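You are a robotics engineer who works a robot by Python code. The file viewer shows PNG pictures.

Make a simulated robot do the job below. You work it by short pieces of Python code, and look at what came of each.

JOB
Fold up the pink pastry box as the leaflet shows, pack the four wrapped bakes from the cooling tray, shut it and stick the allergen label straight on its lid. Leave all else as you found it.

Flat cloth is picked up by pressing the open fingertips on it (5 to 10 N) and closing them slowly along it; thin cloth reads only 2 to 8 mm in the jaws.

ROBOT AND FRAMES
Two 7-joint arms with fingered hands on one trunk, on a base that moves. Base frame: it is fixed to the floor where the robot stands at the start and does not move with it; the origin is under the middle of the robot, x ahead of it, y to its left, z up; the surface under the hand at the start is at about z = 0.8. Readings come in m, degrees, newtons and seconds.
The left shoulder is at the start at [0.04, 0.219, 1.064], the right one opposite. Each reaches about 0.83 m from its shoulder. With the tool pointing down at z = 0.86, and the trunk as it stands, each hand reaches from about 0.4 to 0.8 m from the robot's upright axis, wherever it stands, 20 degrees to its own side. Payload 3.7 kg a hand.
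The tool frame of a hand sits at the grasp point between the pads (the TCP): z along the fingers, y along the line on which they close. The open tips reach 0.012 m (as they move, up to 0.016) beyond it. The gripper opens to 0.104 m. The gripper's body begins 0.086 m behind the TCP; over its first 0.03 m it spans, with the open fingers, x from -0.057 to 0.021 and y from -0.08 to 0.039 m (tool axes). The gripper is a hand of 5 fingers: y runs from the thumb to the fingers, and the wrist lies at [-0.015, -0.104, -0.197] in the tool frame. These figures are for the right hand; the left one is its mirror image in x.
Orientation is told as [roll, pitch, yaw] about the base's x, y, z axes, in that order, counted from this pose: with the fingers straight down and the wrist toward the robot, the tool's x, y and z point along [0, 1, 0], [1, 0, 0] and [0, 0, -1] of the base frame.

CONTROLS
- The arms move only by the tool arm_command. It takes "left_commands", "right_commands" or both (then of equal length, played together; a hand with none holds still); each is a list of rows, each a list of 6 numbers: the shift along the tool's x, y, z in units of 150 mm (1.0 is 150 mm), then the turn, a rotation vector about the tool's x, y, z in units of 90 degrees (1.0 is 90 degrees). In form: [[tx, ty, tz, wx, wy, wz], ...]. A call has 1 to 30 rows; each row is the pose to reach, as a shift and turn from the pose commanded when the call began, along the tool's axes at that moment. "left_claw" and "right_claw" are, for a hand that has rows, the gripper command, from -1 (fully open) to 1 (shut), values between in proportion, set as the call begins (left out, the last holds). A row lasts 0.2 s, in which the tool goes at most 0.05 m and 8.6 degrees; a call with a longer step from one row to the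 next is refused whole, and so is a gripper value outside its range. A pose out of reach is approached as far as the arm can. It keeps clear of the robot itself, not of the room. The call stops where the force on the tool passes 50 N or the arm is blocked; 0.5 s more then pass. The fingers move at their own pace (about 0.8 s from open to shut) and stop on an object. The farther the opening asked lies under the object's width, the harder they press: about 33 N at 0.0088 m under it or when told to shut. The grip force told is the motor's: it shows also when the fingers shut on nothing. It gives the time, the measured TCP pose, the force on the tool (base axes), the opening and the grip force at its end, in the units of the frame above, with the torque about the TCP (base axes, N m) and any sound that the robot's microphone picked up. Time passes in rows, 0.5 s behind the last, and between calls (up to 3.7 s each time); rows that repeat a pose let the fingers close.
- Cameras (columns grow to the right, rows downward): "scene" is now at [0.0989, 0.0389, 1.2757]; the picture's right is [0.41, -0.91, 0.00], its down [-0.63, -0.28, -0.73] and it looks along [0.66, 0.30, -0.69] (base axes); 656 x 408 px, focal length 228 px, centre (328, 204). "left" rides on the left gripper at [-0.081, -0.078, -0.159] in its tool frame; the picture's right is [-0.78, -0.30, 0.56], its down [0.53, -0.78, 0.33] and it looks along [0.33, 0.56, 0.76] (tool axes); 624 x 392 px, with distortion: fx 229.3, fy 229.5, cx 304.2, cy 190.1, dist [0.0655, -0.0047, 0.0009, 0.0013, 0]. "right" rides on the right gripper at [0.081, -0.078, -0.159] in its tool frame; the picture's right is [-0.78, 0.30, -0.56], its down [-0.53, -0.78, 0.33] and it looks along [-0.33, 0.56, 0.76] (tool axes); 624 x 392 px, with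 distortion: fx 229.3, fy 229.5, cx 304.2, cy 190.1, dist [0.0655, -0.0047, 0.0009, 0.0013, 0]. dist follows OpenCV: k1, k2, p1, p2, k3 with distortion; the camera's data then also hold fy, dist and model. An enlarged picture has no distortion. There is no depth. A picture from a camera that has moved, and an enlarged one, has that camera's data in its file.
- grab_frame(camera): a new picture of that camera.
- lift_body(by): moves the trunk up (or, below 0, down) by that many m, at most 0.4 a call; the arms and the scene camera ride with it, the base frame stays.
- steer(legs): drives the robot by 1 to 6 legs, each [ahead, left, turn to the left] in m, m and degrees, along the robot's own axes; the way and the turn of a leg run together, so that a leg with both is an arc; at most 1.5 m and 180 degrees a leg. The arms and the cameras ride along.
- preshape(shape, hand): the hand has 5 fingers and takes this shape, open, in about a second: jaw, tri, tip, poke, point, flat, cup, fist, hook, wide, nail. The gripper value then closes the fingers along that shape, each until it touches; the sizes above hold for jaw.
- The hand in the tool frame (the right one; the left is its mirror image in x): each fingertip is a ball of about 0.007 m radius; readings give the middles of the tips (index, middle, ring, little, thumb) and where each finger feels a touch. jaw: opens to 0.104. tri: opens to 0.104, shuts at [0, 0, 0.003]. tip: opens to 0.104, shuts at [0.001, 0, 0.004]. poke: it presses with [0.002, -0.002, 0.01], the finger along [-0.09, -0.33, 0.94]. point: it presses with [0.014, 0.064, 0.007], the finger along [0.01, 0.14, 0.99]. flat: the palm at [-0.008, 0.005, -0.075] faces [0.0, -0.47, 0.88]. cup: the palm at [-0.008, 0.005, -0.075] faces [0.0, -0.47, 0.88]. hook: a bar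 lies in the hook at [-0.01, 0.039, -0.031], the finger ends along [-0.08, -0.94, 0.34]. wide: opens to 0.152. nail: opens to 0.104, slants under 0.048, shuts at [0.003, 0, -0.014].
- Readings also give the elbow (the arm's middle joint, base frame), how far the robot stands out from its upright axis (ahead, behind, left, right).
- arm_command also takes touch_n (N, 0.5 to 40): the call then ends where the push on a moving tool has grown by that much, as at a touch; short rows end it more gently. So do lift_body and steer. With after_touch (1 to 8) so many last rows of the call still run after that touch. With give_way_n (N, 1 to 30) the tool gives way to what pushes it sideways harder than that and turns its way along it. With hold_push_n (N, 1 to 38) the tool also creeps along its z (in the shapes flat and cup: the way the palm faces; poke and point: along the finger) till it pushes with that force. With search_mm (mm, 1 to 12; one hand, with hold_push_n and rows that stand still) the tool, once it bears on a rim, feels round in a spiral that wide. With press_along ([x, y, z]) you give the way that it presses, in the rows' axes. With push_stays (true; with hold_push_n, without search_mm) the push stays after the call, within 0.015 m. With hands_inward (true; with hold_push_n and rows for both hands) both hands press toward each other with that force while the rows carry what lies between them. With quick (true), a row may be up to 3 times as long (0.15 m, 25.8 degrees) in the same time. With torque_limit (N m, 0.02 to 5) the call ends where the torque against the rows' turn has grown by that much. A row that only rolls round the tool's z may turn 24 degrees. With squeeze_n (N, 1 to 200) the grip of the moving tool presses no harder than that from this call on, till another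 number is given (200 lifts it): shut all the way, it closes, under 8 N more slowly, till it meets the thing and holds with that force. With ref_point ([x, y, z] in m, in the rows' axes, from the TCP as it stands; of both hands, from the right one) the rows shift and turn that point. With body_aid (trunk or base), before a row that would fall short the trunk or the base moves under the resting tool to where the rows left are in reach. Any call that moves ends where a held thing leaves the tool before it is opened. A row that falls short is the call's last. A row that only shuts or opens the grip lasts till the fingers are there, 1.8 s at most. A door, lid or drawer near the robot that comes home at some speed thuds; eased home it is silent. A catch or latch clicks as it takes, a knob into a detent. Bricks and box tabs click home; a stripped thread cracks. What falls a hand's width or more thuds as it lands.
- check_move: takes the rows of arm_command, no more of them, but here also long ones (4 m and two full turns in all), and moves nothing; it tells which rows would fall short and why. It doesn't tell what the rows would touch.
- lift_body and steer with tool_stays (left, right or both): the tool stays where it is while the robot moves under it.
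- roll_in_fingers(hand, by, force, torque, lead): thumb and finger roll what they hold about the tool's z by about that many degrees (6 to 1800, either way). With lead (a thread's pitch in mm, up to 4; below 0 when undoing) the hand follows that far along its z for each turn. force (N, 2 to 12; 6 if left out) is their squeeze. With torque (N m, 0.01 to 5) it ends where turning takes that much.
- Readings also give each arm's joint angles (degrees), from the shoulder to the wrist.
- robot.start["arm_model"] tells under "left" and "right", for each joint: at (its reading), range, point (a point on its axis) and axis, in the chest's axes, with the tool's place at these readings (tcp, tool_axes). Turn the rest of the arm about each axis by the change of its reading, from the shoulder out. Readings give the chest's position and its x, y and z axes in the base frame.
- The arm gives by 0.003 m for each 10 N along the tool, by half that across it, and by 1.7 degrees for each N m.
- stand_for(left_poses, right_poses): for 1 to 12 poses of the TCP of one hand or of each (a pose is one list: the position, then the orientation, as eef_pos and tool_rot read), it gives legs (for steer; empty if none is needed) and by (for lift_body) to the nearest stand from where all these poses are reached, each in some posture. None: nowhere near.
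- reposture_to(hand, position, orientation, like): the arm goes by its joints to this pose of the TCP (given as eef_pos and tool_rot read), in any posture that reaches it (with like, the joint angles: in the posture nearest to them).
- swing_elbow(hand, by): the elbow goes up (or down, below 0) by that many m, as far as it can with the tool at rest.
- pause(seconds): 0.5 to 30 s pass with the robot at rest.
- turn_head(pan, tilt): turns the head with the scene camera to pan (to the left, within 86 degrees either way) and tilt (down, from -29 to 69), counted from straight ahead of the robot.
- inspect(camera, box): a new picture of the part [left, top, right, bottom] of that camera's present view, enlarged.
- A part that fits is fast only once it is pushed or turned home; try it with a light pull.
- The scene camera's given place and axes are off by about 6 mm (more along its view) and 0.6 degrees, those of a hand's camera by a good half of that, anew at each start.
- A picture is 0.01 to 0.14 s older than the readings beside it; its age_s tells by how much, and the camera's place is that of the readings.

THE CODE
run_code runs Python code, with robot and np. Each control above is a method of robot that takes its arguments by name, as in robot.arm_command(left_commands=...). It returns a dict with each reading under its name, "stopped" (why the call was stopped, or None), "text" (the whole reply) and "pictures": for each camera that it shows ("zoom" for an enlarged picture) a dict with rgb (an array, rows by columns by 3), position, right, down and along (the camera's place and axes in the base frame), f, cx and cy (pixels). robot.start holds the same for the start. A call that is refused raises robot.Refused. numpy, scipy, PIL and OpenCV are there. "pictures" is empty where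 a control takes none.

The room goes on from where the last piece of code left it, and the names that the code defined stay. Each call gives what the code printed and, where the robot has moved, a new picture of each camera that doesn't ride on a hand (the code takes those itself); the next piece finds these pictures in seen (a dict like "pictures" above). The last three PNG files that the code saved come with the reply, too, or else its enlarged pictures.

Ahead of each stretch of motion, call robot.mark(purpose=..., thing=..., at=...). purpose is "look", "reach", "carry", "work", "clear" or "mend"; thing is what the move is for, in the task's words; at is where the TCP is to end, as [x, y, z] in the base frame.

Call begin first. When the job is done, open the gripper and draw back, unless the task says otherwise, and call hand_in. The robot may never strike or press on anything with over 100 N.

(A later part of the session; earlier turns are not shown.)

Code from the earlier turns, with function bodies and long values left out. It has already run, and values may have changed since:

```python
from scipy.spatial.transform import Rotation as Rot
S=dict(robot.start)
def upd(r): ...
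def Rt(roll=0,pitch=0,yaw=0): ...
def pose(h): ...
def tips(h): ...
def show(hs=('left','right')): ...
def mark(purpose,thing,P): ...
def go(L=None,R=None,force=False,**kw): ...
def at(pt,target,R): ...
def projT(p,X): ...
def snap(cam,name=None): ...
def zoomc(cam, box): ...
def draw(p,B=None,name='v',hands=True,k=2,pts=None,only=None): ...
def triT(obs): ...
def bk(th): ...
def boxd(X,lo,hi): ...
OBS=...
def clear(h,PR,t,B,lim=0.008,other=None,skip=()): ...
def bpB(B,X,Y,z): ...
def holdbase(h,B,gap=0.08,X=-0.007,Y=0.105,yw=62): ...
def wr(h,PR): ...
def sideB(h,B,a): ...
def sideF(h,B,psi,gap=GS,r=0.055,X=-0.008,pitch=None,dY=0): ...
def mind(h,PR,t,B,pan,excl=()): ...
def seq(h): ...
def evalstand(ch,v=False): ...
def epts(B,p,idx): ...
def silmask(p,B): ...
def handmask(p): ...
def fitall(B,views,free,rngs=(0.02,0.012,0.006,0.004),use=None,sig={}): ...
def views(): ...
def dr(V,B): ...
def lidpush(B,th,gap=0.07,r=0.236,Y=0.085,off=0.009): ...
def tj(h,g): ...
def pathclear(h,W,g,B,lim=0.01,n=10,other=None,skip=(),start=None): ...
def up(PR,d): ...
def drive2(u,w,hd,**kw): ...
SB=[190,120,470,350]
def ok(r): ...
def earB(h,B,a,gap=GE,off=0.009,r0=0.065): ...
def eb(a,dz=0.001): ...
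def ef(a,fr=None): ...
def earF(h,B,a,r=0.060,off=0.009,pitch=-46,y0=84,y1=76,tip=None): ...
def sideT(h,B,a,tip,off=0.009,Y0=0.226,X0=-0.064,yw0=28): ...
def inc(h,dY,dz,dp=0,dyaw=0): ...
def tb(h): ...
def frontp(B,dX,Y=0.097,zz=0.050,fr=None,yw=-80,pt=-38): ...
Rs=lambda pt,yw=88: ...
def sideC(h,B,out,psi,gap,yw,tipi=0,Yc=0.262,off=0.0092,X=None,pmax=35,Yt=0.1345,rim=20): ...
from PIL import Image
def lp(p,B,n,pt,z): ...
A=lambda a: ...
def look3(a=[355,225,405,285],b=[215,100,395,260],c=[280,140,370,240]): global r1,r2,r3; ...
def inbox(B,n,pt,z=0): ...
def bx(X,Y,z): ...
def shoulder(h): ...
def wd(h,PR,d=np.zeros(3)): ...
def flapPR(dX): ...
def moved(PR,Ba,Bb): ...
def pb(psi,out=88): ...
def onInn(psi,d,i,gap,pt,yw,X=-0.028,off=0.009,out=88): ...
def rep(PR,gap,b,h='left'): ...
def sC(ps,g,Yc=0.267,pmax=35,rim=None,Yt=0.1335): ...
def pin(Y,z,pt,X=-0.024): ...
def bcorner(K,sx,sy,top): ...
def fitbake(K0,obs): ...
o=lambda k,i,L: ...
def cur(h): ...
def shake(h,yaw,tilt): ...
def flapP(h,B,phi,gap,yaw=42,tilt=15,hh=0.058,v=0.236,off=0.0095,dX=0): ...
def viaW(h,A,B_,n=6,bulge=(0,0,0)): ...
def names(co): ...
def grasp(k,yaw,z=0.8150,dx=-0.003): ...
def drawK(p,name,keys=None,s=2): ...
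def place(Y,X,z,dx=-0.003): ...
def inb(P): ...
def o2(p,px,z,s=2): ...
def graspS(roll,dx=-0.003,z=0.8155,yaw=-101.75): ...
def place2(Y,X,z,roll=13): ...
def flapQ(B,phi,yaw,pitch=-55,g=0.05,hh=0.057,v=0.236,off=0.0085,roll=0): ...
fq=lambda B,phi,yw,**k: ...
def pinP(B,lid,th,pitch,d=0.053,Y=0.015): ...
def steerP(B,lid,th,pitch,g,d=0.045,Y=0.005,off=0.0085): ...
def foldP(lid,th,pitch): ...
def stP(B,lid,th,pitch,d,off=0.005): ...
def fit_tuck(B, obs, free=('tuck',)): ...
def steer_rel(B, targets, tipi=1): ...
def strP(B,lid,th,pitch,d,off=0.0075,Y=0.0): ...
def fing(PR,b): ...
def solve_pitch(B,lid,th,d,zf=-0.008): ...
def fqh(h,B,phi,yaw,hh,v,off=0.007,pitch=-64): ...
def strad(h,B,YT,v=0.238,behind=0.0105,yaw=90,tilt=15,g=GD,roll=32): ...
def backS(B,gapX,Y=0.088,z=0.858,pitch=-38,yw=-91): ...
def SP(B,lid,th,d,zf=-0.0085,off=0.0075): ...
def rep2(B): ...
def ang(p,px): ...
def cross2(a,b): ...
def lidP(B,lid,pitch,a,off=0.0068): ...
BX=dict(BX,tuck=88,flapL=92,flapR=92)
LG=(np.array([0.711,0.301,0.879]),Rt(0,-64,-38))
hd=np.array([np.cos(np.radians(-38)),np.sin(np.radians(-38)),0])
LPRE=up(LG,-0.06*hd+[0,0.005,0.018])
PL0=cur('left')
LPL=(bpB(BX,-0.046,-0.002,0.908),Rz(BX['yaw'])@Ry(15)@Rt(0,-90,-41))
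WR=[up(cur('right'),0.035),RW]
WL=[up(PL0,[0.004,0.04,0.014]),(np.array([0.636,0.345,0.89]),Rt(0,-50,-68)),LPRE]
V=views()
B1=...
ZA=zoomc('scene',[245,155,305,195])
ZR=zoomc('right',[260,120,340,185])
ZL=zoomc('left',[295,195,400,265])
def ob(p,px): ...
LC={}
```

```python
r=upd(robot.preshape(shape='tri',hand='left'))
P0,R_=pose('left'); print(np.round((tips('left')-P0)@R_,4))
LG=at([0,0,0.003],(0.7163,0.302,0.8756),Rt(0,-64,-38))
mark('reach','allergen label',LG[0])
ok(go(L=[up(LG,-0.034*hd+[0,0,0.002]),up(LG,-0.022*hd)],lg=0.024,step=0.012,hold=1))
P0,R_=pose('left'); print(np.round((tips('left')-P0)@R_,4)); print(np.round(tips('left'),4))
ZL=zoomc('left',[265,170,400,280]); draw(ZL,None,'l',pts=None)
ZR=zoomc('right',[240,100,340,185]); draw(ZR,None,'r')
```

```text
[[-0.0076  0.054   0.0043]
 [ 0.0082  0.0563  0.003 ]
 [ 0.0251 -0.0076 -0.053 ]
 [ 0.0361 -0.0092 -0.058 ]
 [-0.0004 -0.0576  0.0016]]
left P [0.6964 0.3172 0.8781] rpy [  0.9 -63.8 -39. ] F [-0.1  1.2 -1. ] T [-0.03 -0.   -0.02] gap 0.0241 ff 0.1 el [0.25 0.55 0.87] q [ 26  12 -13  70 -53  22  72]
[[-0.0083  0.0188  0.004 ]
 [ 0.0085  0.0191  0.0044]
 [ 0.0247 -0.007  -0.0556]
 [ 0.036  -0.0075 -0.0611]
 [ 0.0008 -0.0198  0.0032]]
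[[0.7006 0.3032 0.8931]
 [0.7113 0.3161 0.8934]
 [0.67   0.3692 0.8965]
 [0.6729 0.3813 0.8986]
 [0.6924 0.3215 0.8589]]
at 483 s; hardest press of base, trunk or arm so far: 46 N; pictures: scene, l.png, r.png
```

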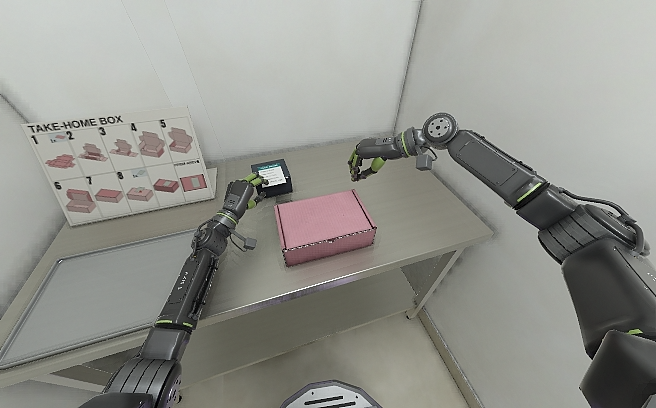

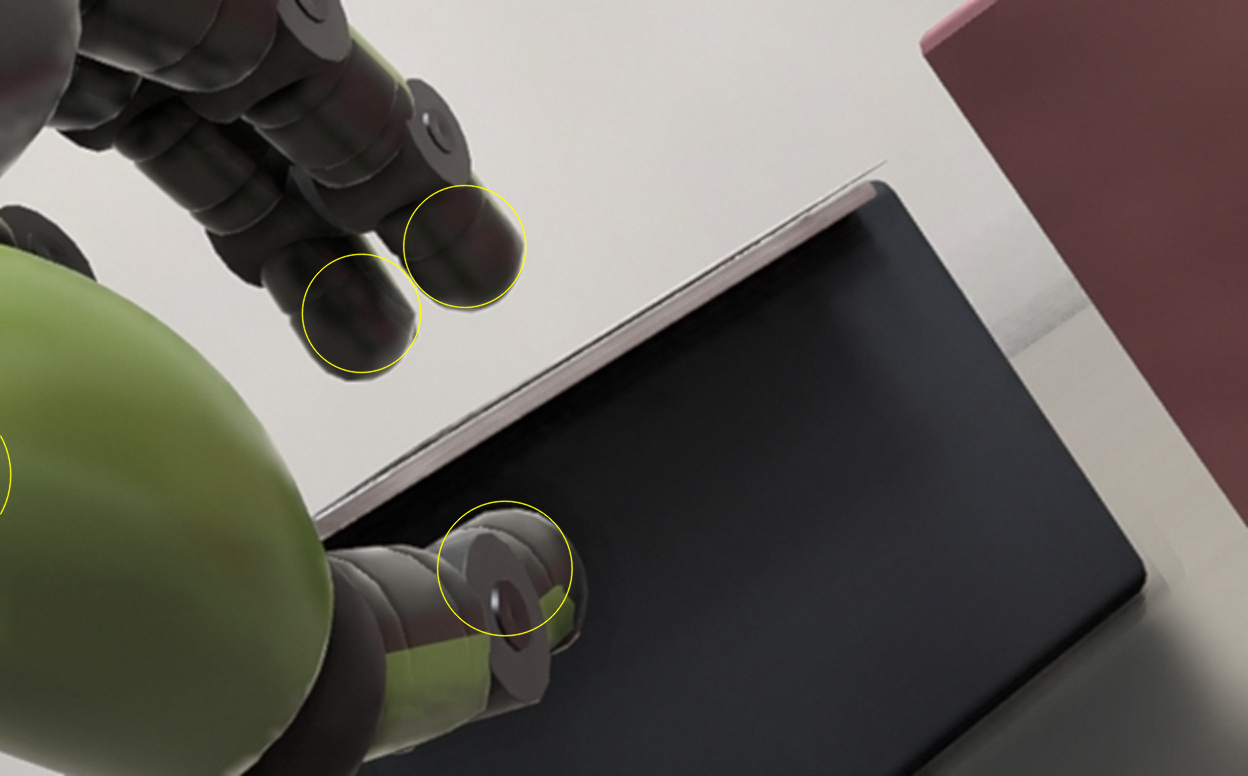

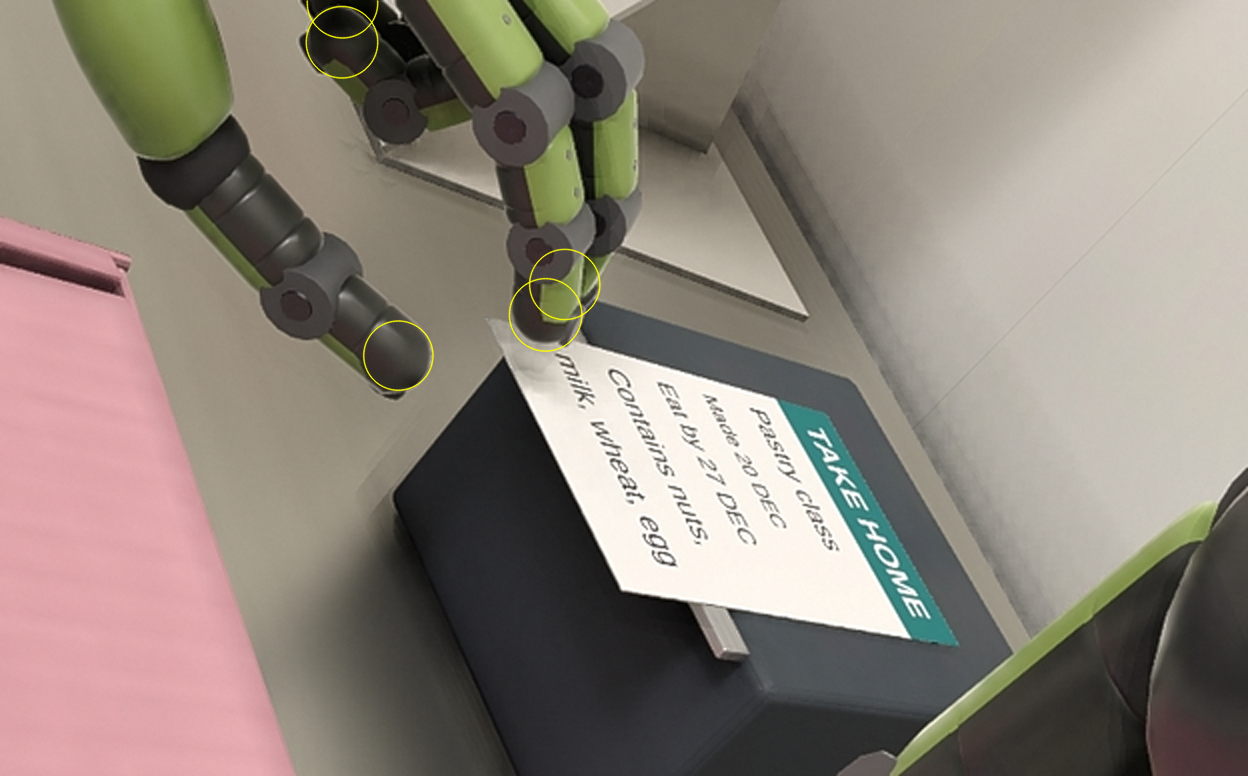

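```python
ok(go(L=[up(LG,-0.0003)],step=0.008,touch_n=3))
print(np.round(tips('left')[[0,1,4]],4))
r=go(L=[cur('left')],lg=0,squeeze_n=6,hold=3)
print(np.round(tips('left')[[0,1,4]],4))
ZL=zoomc('left',[265,170,400,280]); draw(ZL,None,'l',pts=None)
ZR=zoomc('right',[240,100,340,185]); draw(ZR,None,'r')
```

```text
left P [0.7137 0.3052 0.8758] rpy [ -0.2 -63.8 -37.6] F [ 0.5 -0.5  0.3] T [-0.01  0.01  0.  ] gap 0.0241 ff 0.1 el [0.26 0.53 0.88] q [ 29   9 -12  64 -52  23  68]
[[0.7181 0.2914 0.8909]
 [0.7287 0.3044 0.891 ]
 [0.7096 0.3094 0.8566]]
stopped: None {'left_mean force': [0.49, -0.25, 1.07], 'left_touch': [[-0.008, 0.0017, 0.0057], [0.0068, 0.0045, 0.0094], None, None, [-0.0003, -0.0059, -0.0077]], 'right_mean force': [0.18, 0.03, -0.09]}
left P [0.7136 0.3049 0.8763] rpy [ -0.1 -64.  -37.6] F [ 1.4 -1.7  2.3] T [-0.05 -0.05  0.  ] gap 0.0013 ff 6.2 el [0.26 0.53 0.88] q [ 29   9 -12  64 -52  23  68]
[[0.7135 0.2945 0.8805]
 [0.7245 0.3084 0.8811]
 [0.7121 0.3054 0.869 ]]
at 487 s; hardest press of base, trunk or arm so far: 46 N; pictures: scene, l.png, r.png
```

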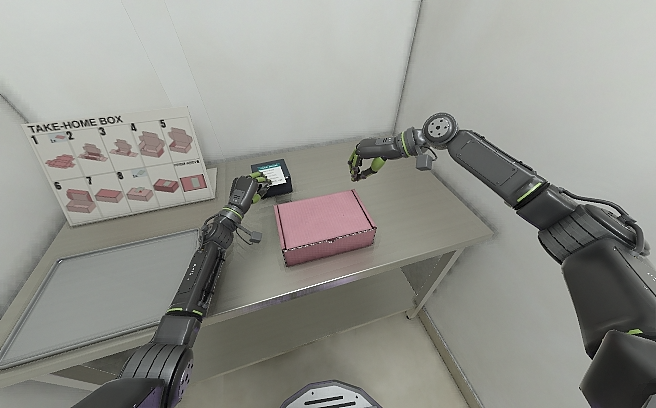

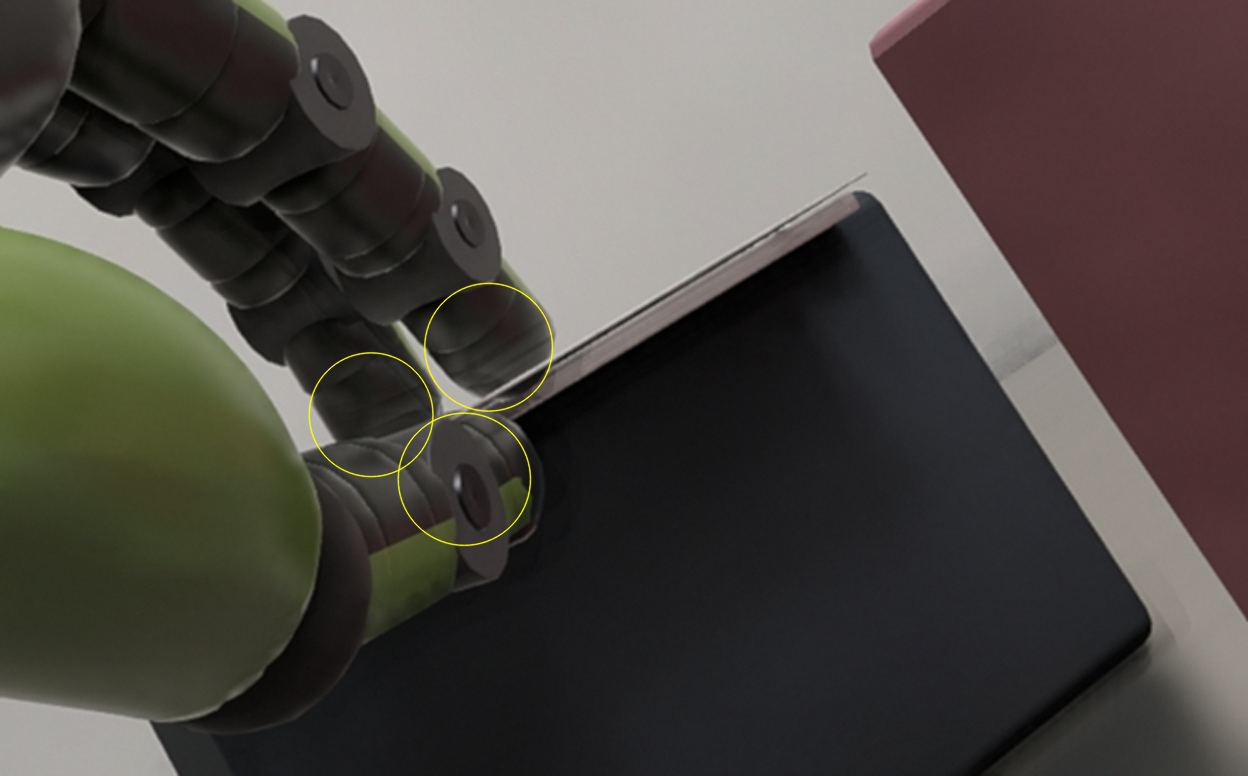

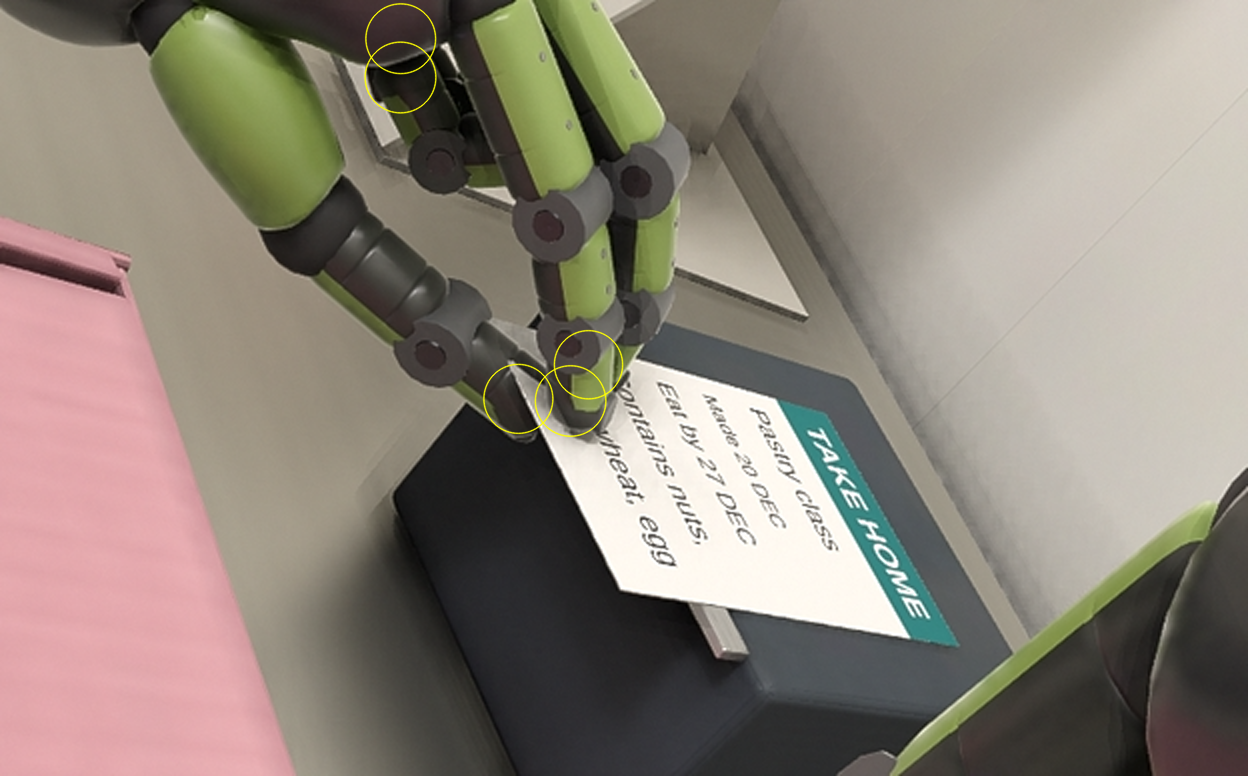

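```python
P0,R_=cur('left')
ax=np.array([np.cos(np.radians(3.3)),np.sin(np.radians(3.3)),0])
W=[(P0-0.008*ax+[0,0,0.004],Rt(0,-65,-38)),(P0-0.018*ax+[0,0,0.014],Rt(0,-68,-38))]
mark('carry','allergen label',LPL[0])
r=go(L=W,step=0.004,touch_n=9)
ZL=zoomc('left',[265,150,420,290]); draw(ZL,None,'l',pts=None)
ZR=zoomc('right',[230,95,345,190]); draw(ZR,None,'r')
ZA=zoomc('scene',[235,150,315,205]); draw(ZA,None,'a',hands=False)
```

```text
stopped: None {'left_touch': [[-0.0085, 0.0008, 0.0052], [0.0095, 0.0011, 0.0051], None, None, [0.0006, -0.001, 0.001]]}
left P [0.6983 0.3025 0.8907] rpy [ -0.1 -67.7 -37.9] F [-0.5 -0.4 -0.1] T [-0.   -0.01 -0.02] gap 0.0006 ff 5.7 el [0.25 0.53 0.87] q [ 26   7  -8  69 -54  26  67]
at 488 s; hardest press of base, trunk or arm so far: 46 N; pictures: scene, l.png, r.png, a.png
```

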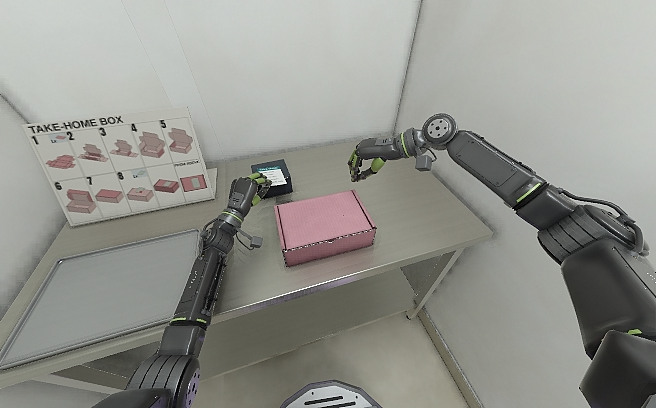

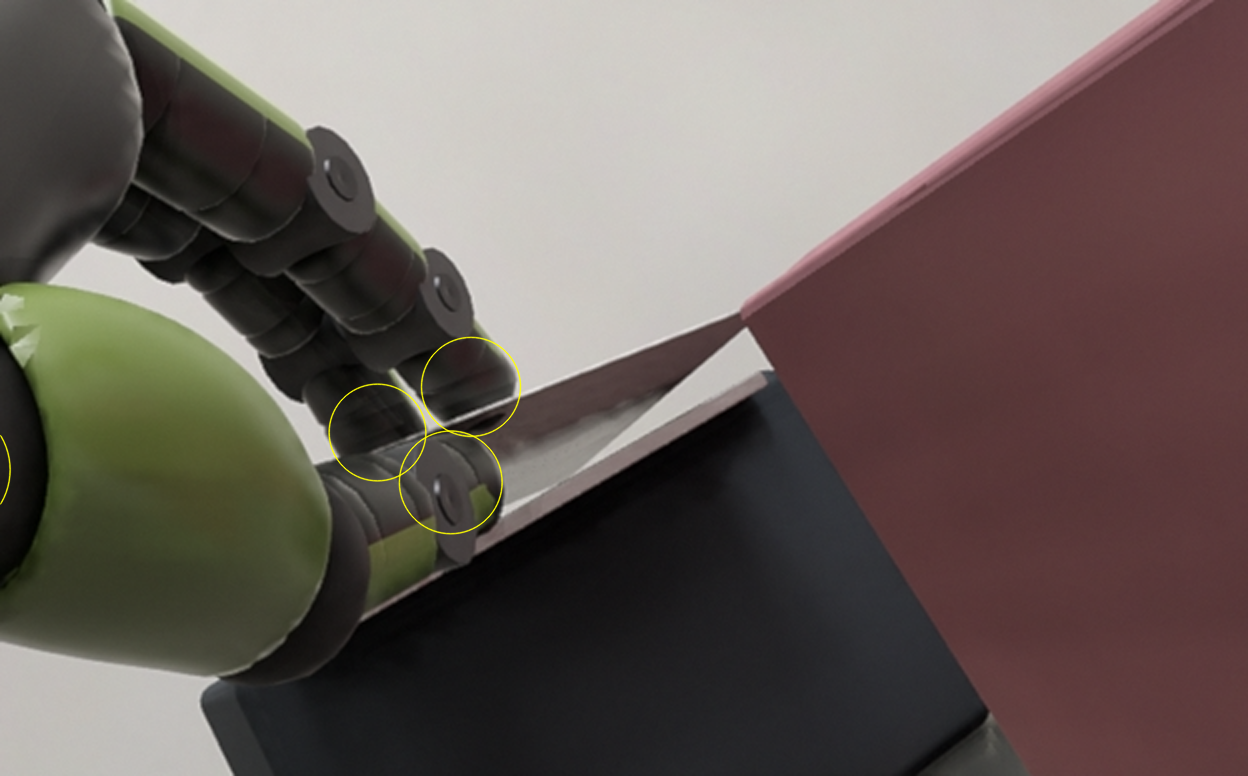

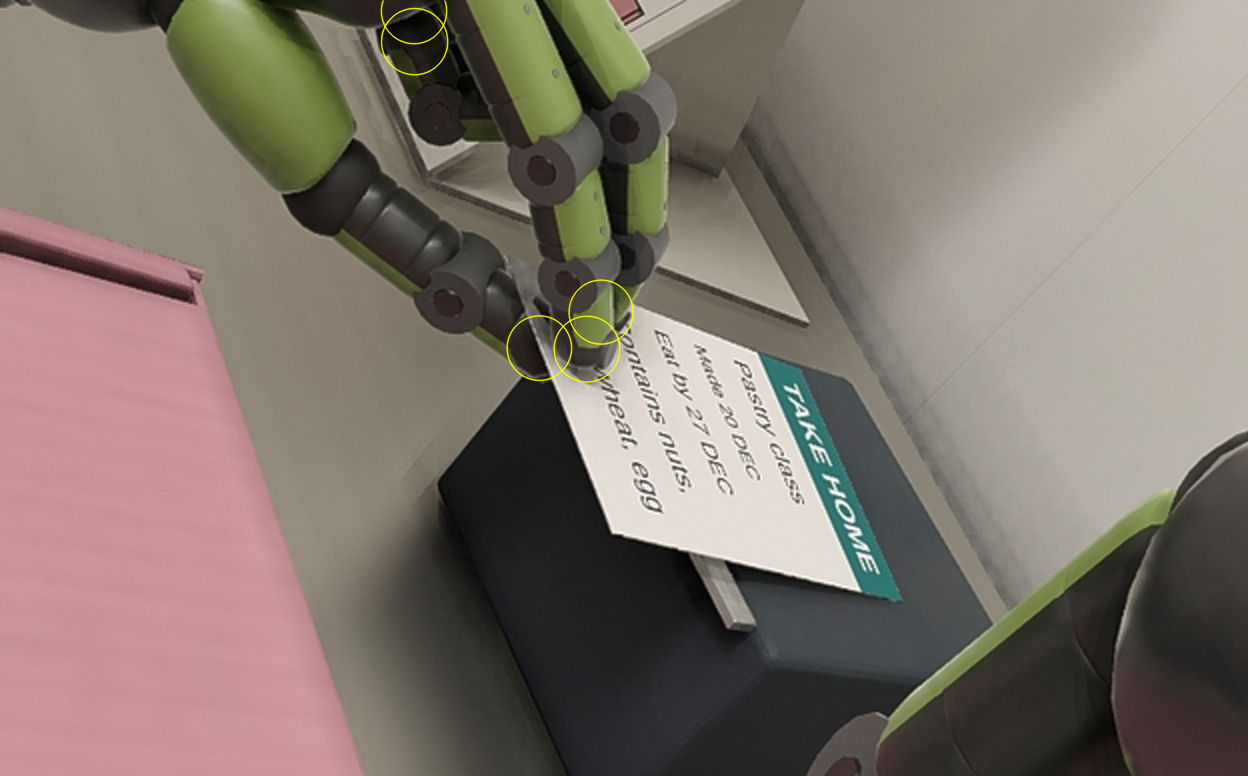

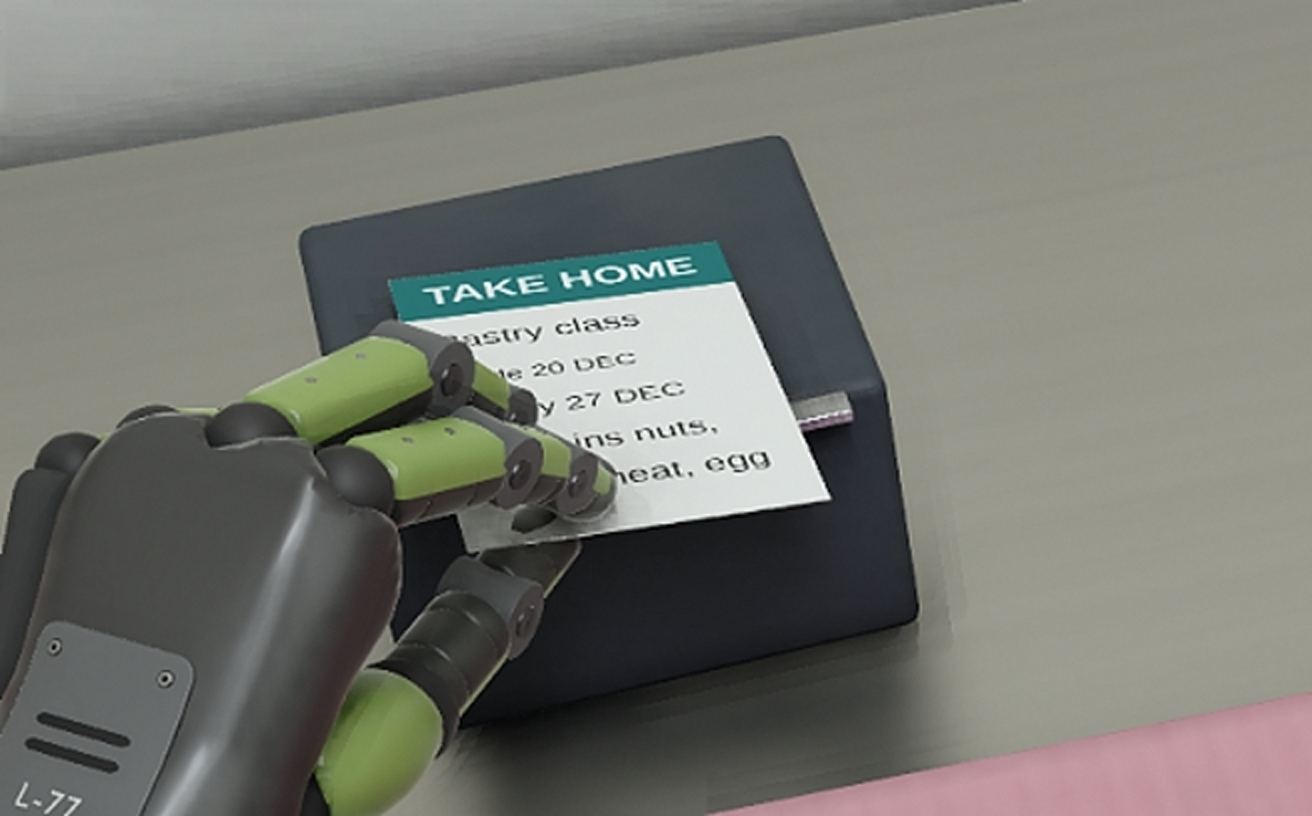

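```python
print(OBS); print(LC, SB)
show()
print(np.round(S['left_fingertips'],4))
ps=snap('scene','s'); pl=snap('left','l'); pr=snap('right','r')
```

```text
{'table': ([0.38, -0.32, 0.76], [1.01, 1.1, 0.8]), 'holder': ([0.722, 0.22, 0.8], [0.85, 0.35, 0.877]), 'tray': ([0.385, 0.52, 0.8], [0.66, 0.92, 0.815]), 'wall': ([-1, -1, 0], [2, -0.361, 2]), 'label': ([0.697, 0.243, 0.877], [0.82, 0.326, 0.881])}
{'NL': array([0.7026, 0.3194, 0.8748]), 'NR': array([0.7074, 0.2436, 0.8746]), 'FL': array([0.8151, 0.3255, 0.8762]), 'FR': array([0.8197, 0.2498, 0.8761]), 'barL': array([0.7269, 0.333 , 0.8738]), 'barR': array([0.7312, 0.2328, 0.8746])} [190, 120, 470, 350]
left P [0.6983 0.3025 0.8907] rpy [ -0.1 -67.7 -37.9] F [-0.5 -0.4 -0.1] T [-0.   -0.01 -0.02] gap 0.0006 ff 5.7 el [0.25 0.53 0.87] q [ 26   7  -8  69 -54  26  67]
right P [0.5615 0.0637 0.9625] rpy [  0.1 -20.4  55.1] F [-0.1  0.   0.3] T [-0.   -0.01 -0.02] gap 0.0 ff 15.5 el [ 0.2  -0.16  1.06] q [ 66  44 -57  80 106 -56 -43]
[[-0.0077  0.0059  0.0048]
 [ 0.0091  0.0068  0.0031]
 [ 0.0256 -0.0052 -0.066 ]
 [ 0.0367 -0.006  -0.0706]
 [-0.0006 -0.0072  0.0018]]
at 488 s; hardest press of base, trunk or arm so far: 46 N; pictures: s.png, l.png, r.png
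```

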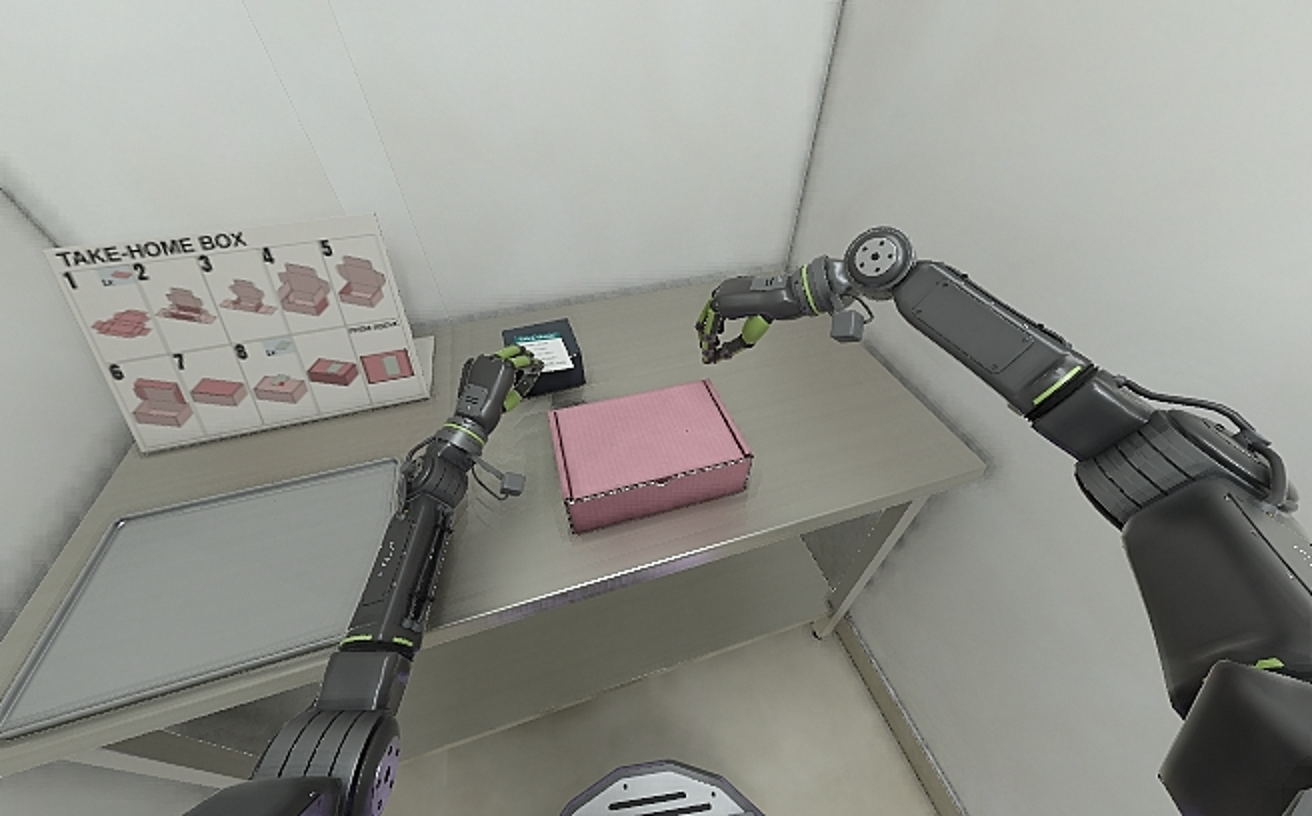

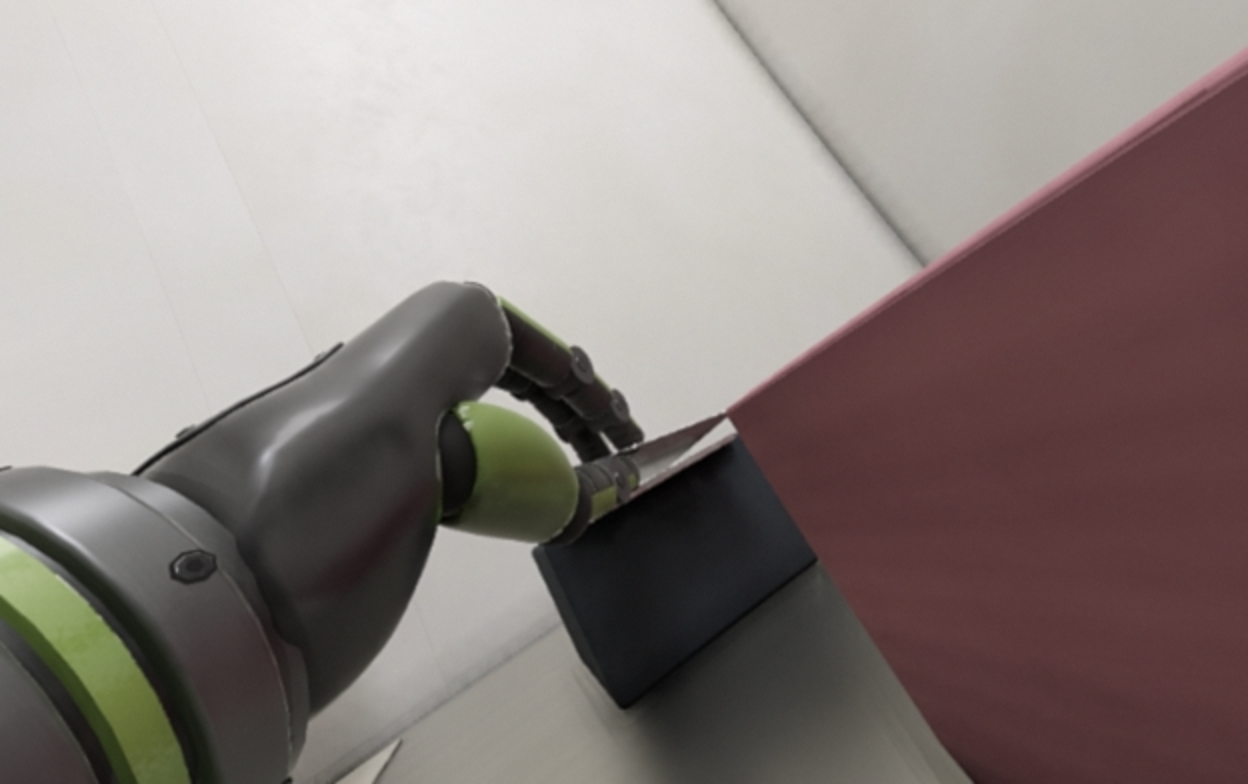

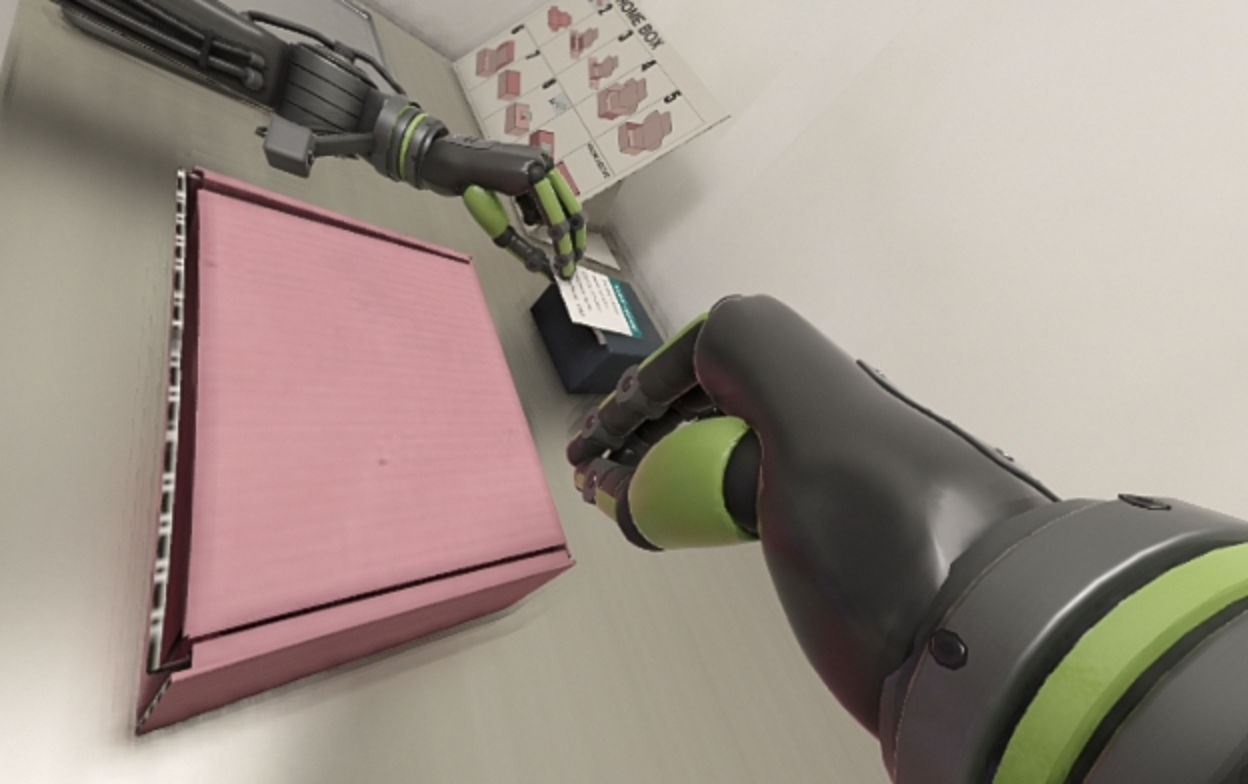

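```python
def sv(p,name,size=None):
    im=Image.fromarray(p['rgb']); 
    size=size or ((1312,816) if im.size[0]==656 else (1248,784))
    im.resize(size,Image.BICUBIC).save(name+'.png')
z1=zoomc('scene',[115,150,225,218]); sv(z1,'z1')
z2=zoomc('right',[240,105,344,170]); sv(z2,'z2')
z3=zoomc('scene',[225,140,335,208]); sv(z3,'z3')
```

```text
at 488 s; hardest press of base, trunk or arm so far: 46 N; pictures: z1.png, z2.png, z3.png
```

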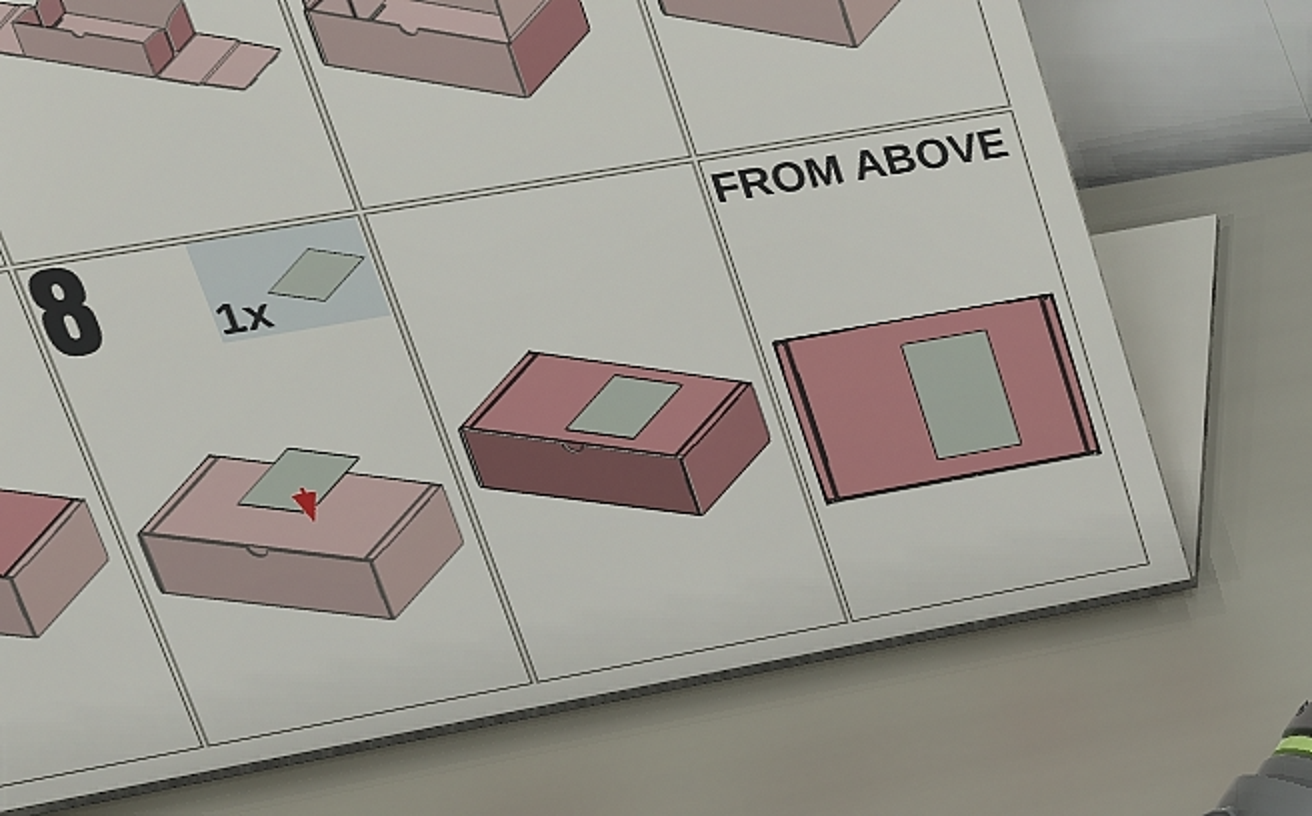

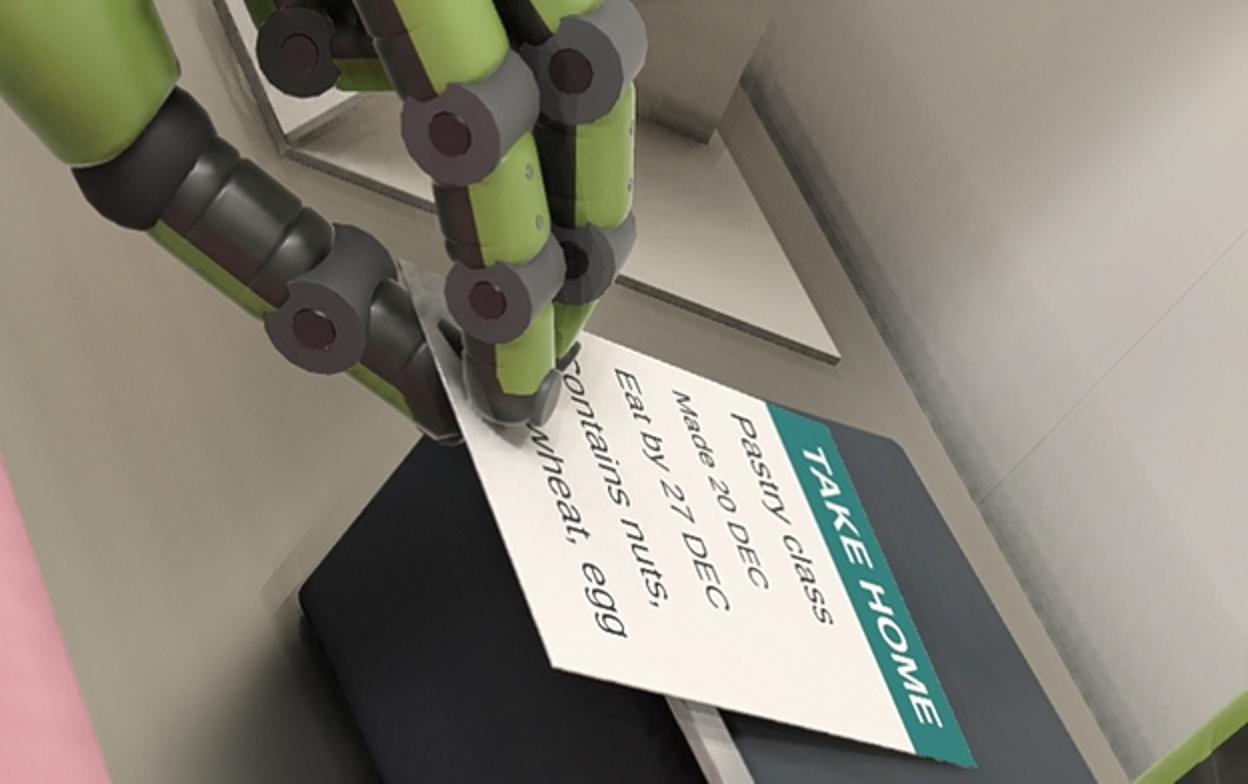

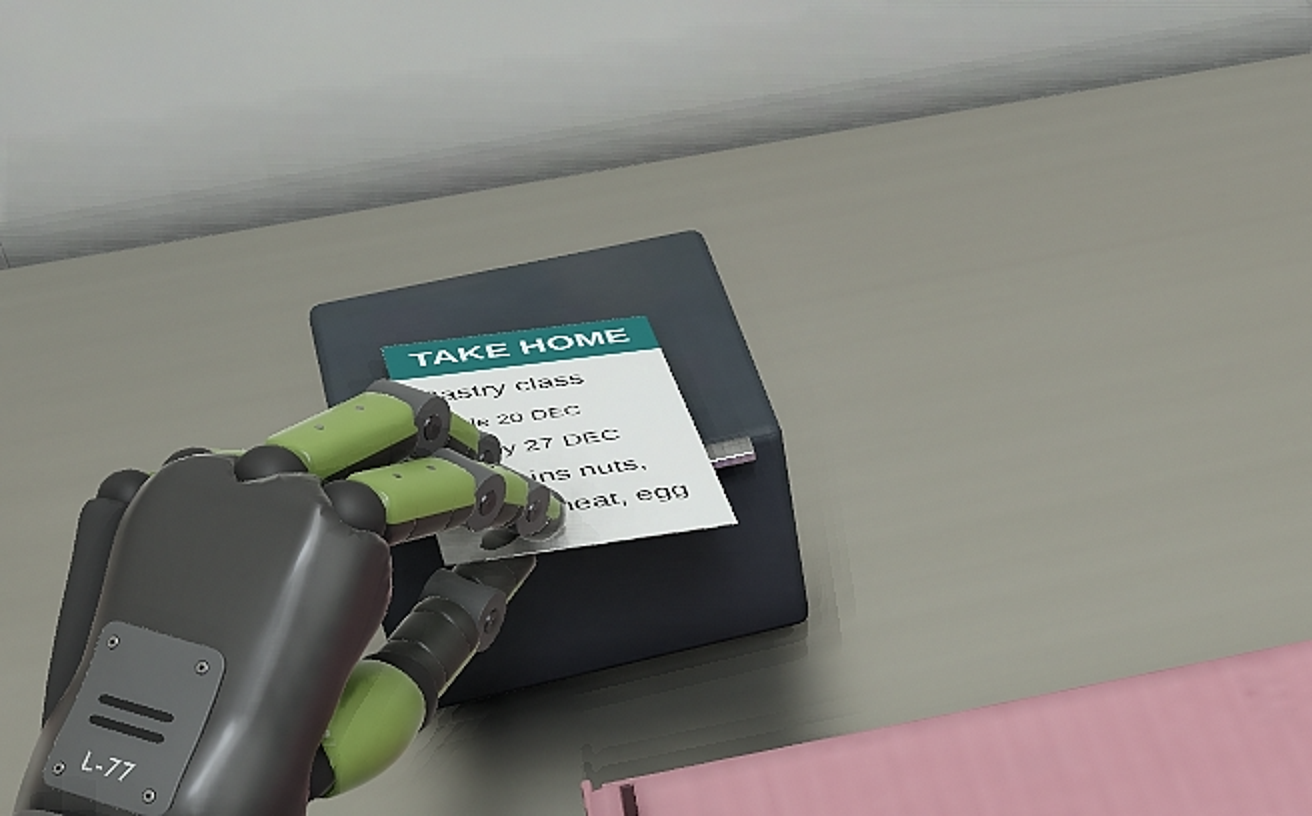

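```python
def labfit(C):
    # rigid fit of the label rectangle to corners NL,NR,FL,FR -> centre, R (x=long axis to far, y=left, z=normal)
    M={'NL':[-0.05625,0.038,0],'NR':[-0.05625,-0.038,0],'FL':[0.05625,0.038,0],'FR':[0.05625,-0.038,0]}
    ks=list(C); A=np.array([M[k] for k in ks]); Bq=np.array([C[k] for k in ks])
    r,_=Rot.align_vectors(Bq-Bq.mean(0),A-A.mean(0)); Rm=r.as_matrix()
    return Bq.mean(0)-Rm@A.mean(0),Rm
LM={'NL':np.array([-0.05625,0.038,0]),'NR':np.array([-0.05625,-0.038,0]),'FL':np.array([0.05625,0.038,0]),'FR':np.array([0.05625,-0.038,0])}
C={}
for k,a,b in [('NL',(399,260),(447,566)),('NR',(552,667),(738,523)),('FR',(976,767),(647,316)),('FL',(826,418),(383,347))]:
    C[k],e=triT([ob(z2,a),ob(z3,b)]); print(k,C[k],e)
c_,R_l=labfit(C); P,R=pose('left')
print(c_, Rot.from_matrix(R_l).as_euler('ZYX',degrees=True))
print('in tool', R.T@(c_-P), np.round(R.T@R_l,3))
```

```text
NL [0.6859 0.3184 0.8929] [0.0009 0.0009]
NR [0.6912 0.2433 0.8845] [0.0009 0.0009]
FR [0.8032 0.2523 0.8772] [0.0014 0.0014]
FL [0.796  0.3272 0.887 ] [0.0012 0.0012]
[0.7441 0.2853 0.8854] [4.7495 3.3477 6.8762]
in tool [0.0146 0.0128 0.0452] [[ 0.678  0.734 -0.049]
 [ 0.225 -0.143  0.964]
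 [ 0.7   -0.664 -0.261]]
at 488 s; hardest press of base, trunk or arm so far: 46 N; pictures: none, as the robot has not moved
```

```python
Wc=[(np.array([0.685,0.308,0.94]),Rt(0,-76,-38)),
    (np.array([0.63,0.31,0.985]),Rt(0,-80,-38)),
    (np.array([0.53,0.28,0.99]),Rt(0,-80,-40)),
    (np.array([0.48,0.20,0.97]),Rt(0,-80,-41))]
def cam(h,PR): return np.round(PR[0]+PR[1]@[0.081*(1 if h=='right' else -1),-0.078,-0.159],3)
for w_ in Wc: print(wr('left',w_),wd('left',w_),cam('left',w_))
print(cam('left',cur('left')),wr('left',cur('left')))
go(L=Wc,check=True,step=0.025)
pathclear('left',Wc,0.0,BX,lim=0.02,n=16,other=('right',cur('right'),tj('right',0)),skip=('label',))
```

```text
[0.524 0.453 0.887] 0.509 [0.499 0.351 0.903]
[0.472 0.452 0.917] 0.45 [0.446 0.351 0.936]
[0.377 0.428 0.922] 0.374 [0.348 0.327 0.941]
[0.33  0.35  0.902] 0.378 [0.298 0.25  0.921]
[0.509 0.347 0.879] [0.533 0.451 0.869]
13 every row is in reach
left fingertips at the last pose, as now bent (base frame): [[0.398, 0.326, 0.974], [0.404, 0.342, 0.976], [0.346, 0.385, 0.975], [0.346, 0.398, 0.975], [0.397, 0.335, 0.962]]
at 488 s; hardest press of base, trunk or arm so far: 46 N; pictures: scene
```

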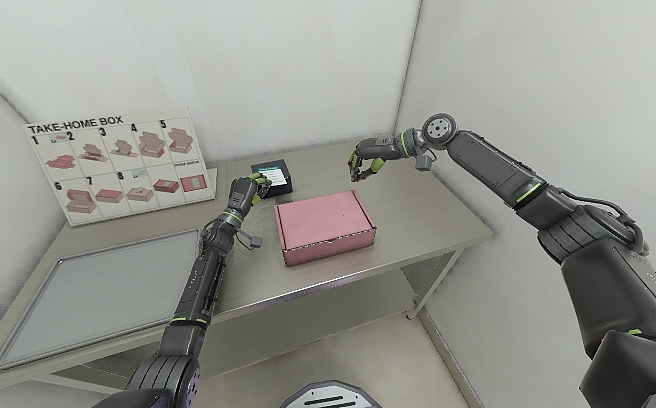

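```python
mark('carry','allergen label',Wc[1][0])
r=ok(go(L=Wc[:2],step=0.02))
ps=snap('scene'); pr=snap('right'); pl=snap('left')
P,R=pose('left'); cpred=P+R@np.array([0.0146,0.0128,0.0452])
def zat(cam,X,hw):
    p=snap(cam); u,v=projT(p,X)[0]; H,W=p['rgb'].shape[:2]; hh=hw*H/W
    u=min(max(u,hw),W-hw); v=min(max(v,hh),H-hh)
    return zoomc(cam,[u-hw,v-hh,u+hw,v+hh])
z2=zat('right',cpred,70); sv(z2,'z2'); z3=zat('scene',cpred,60); sv(z3,'z3'); z1=zat('left',cpred,130); sv(z1,'z1')
```

```text
stopped: None {'left_touch': [[-0.0075, 0.0001, 0.0027], [0.0083, 0.0002, 0.0027], None, None, [0.0, -0.0007, 0.003]]}
left P [0.6273 0.3096 0.9867] rpy [ -0.4 -80.1 -37.6] F [ 0.  -0.2  0.5] T [ 0.02  0.02 -0.01] gap 0.0005 ff 6.3 el [0.19 0.53 0.85] q [ 16   7  -7  93 -51  22  68]
at 490 s; hardest press of base, trunk or arm so far: 46 N; pictures: scene, z2.png, z3.png, z1.png
```

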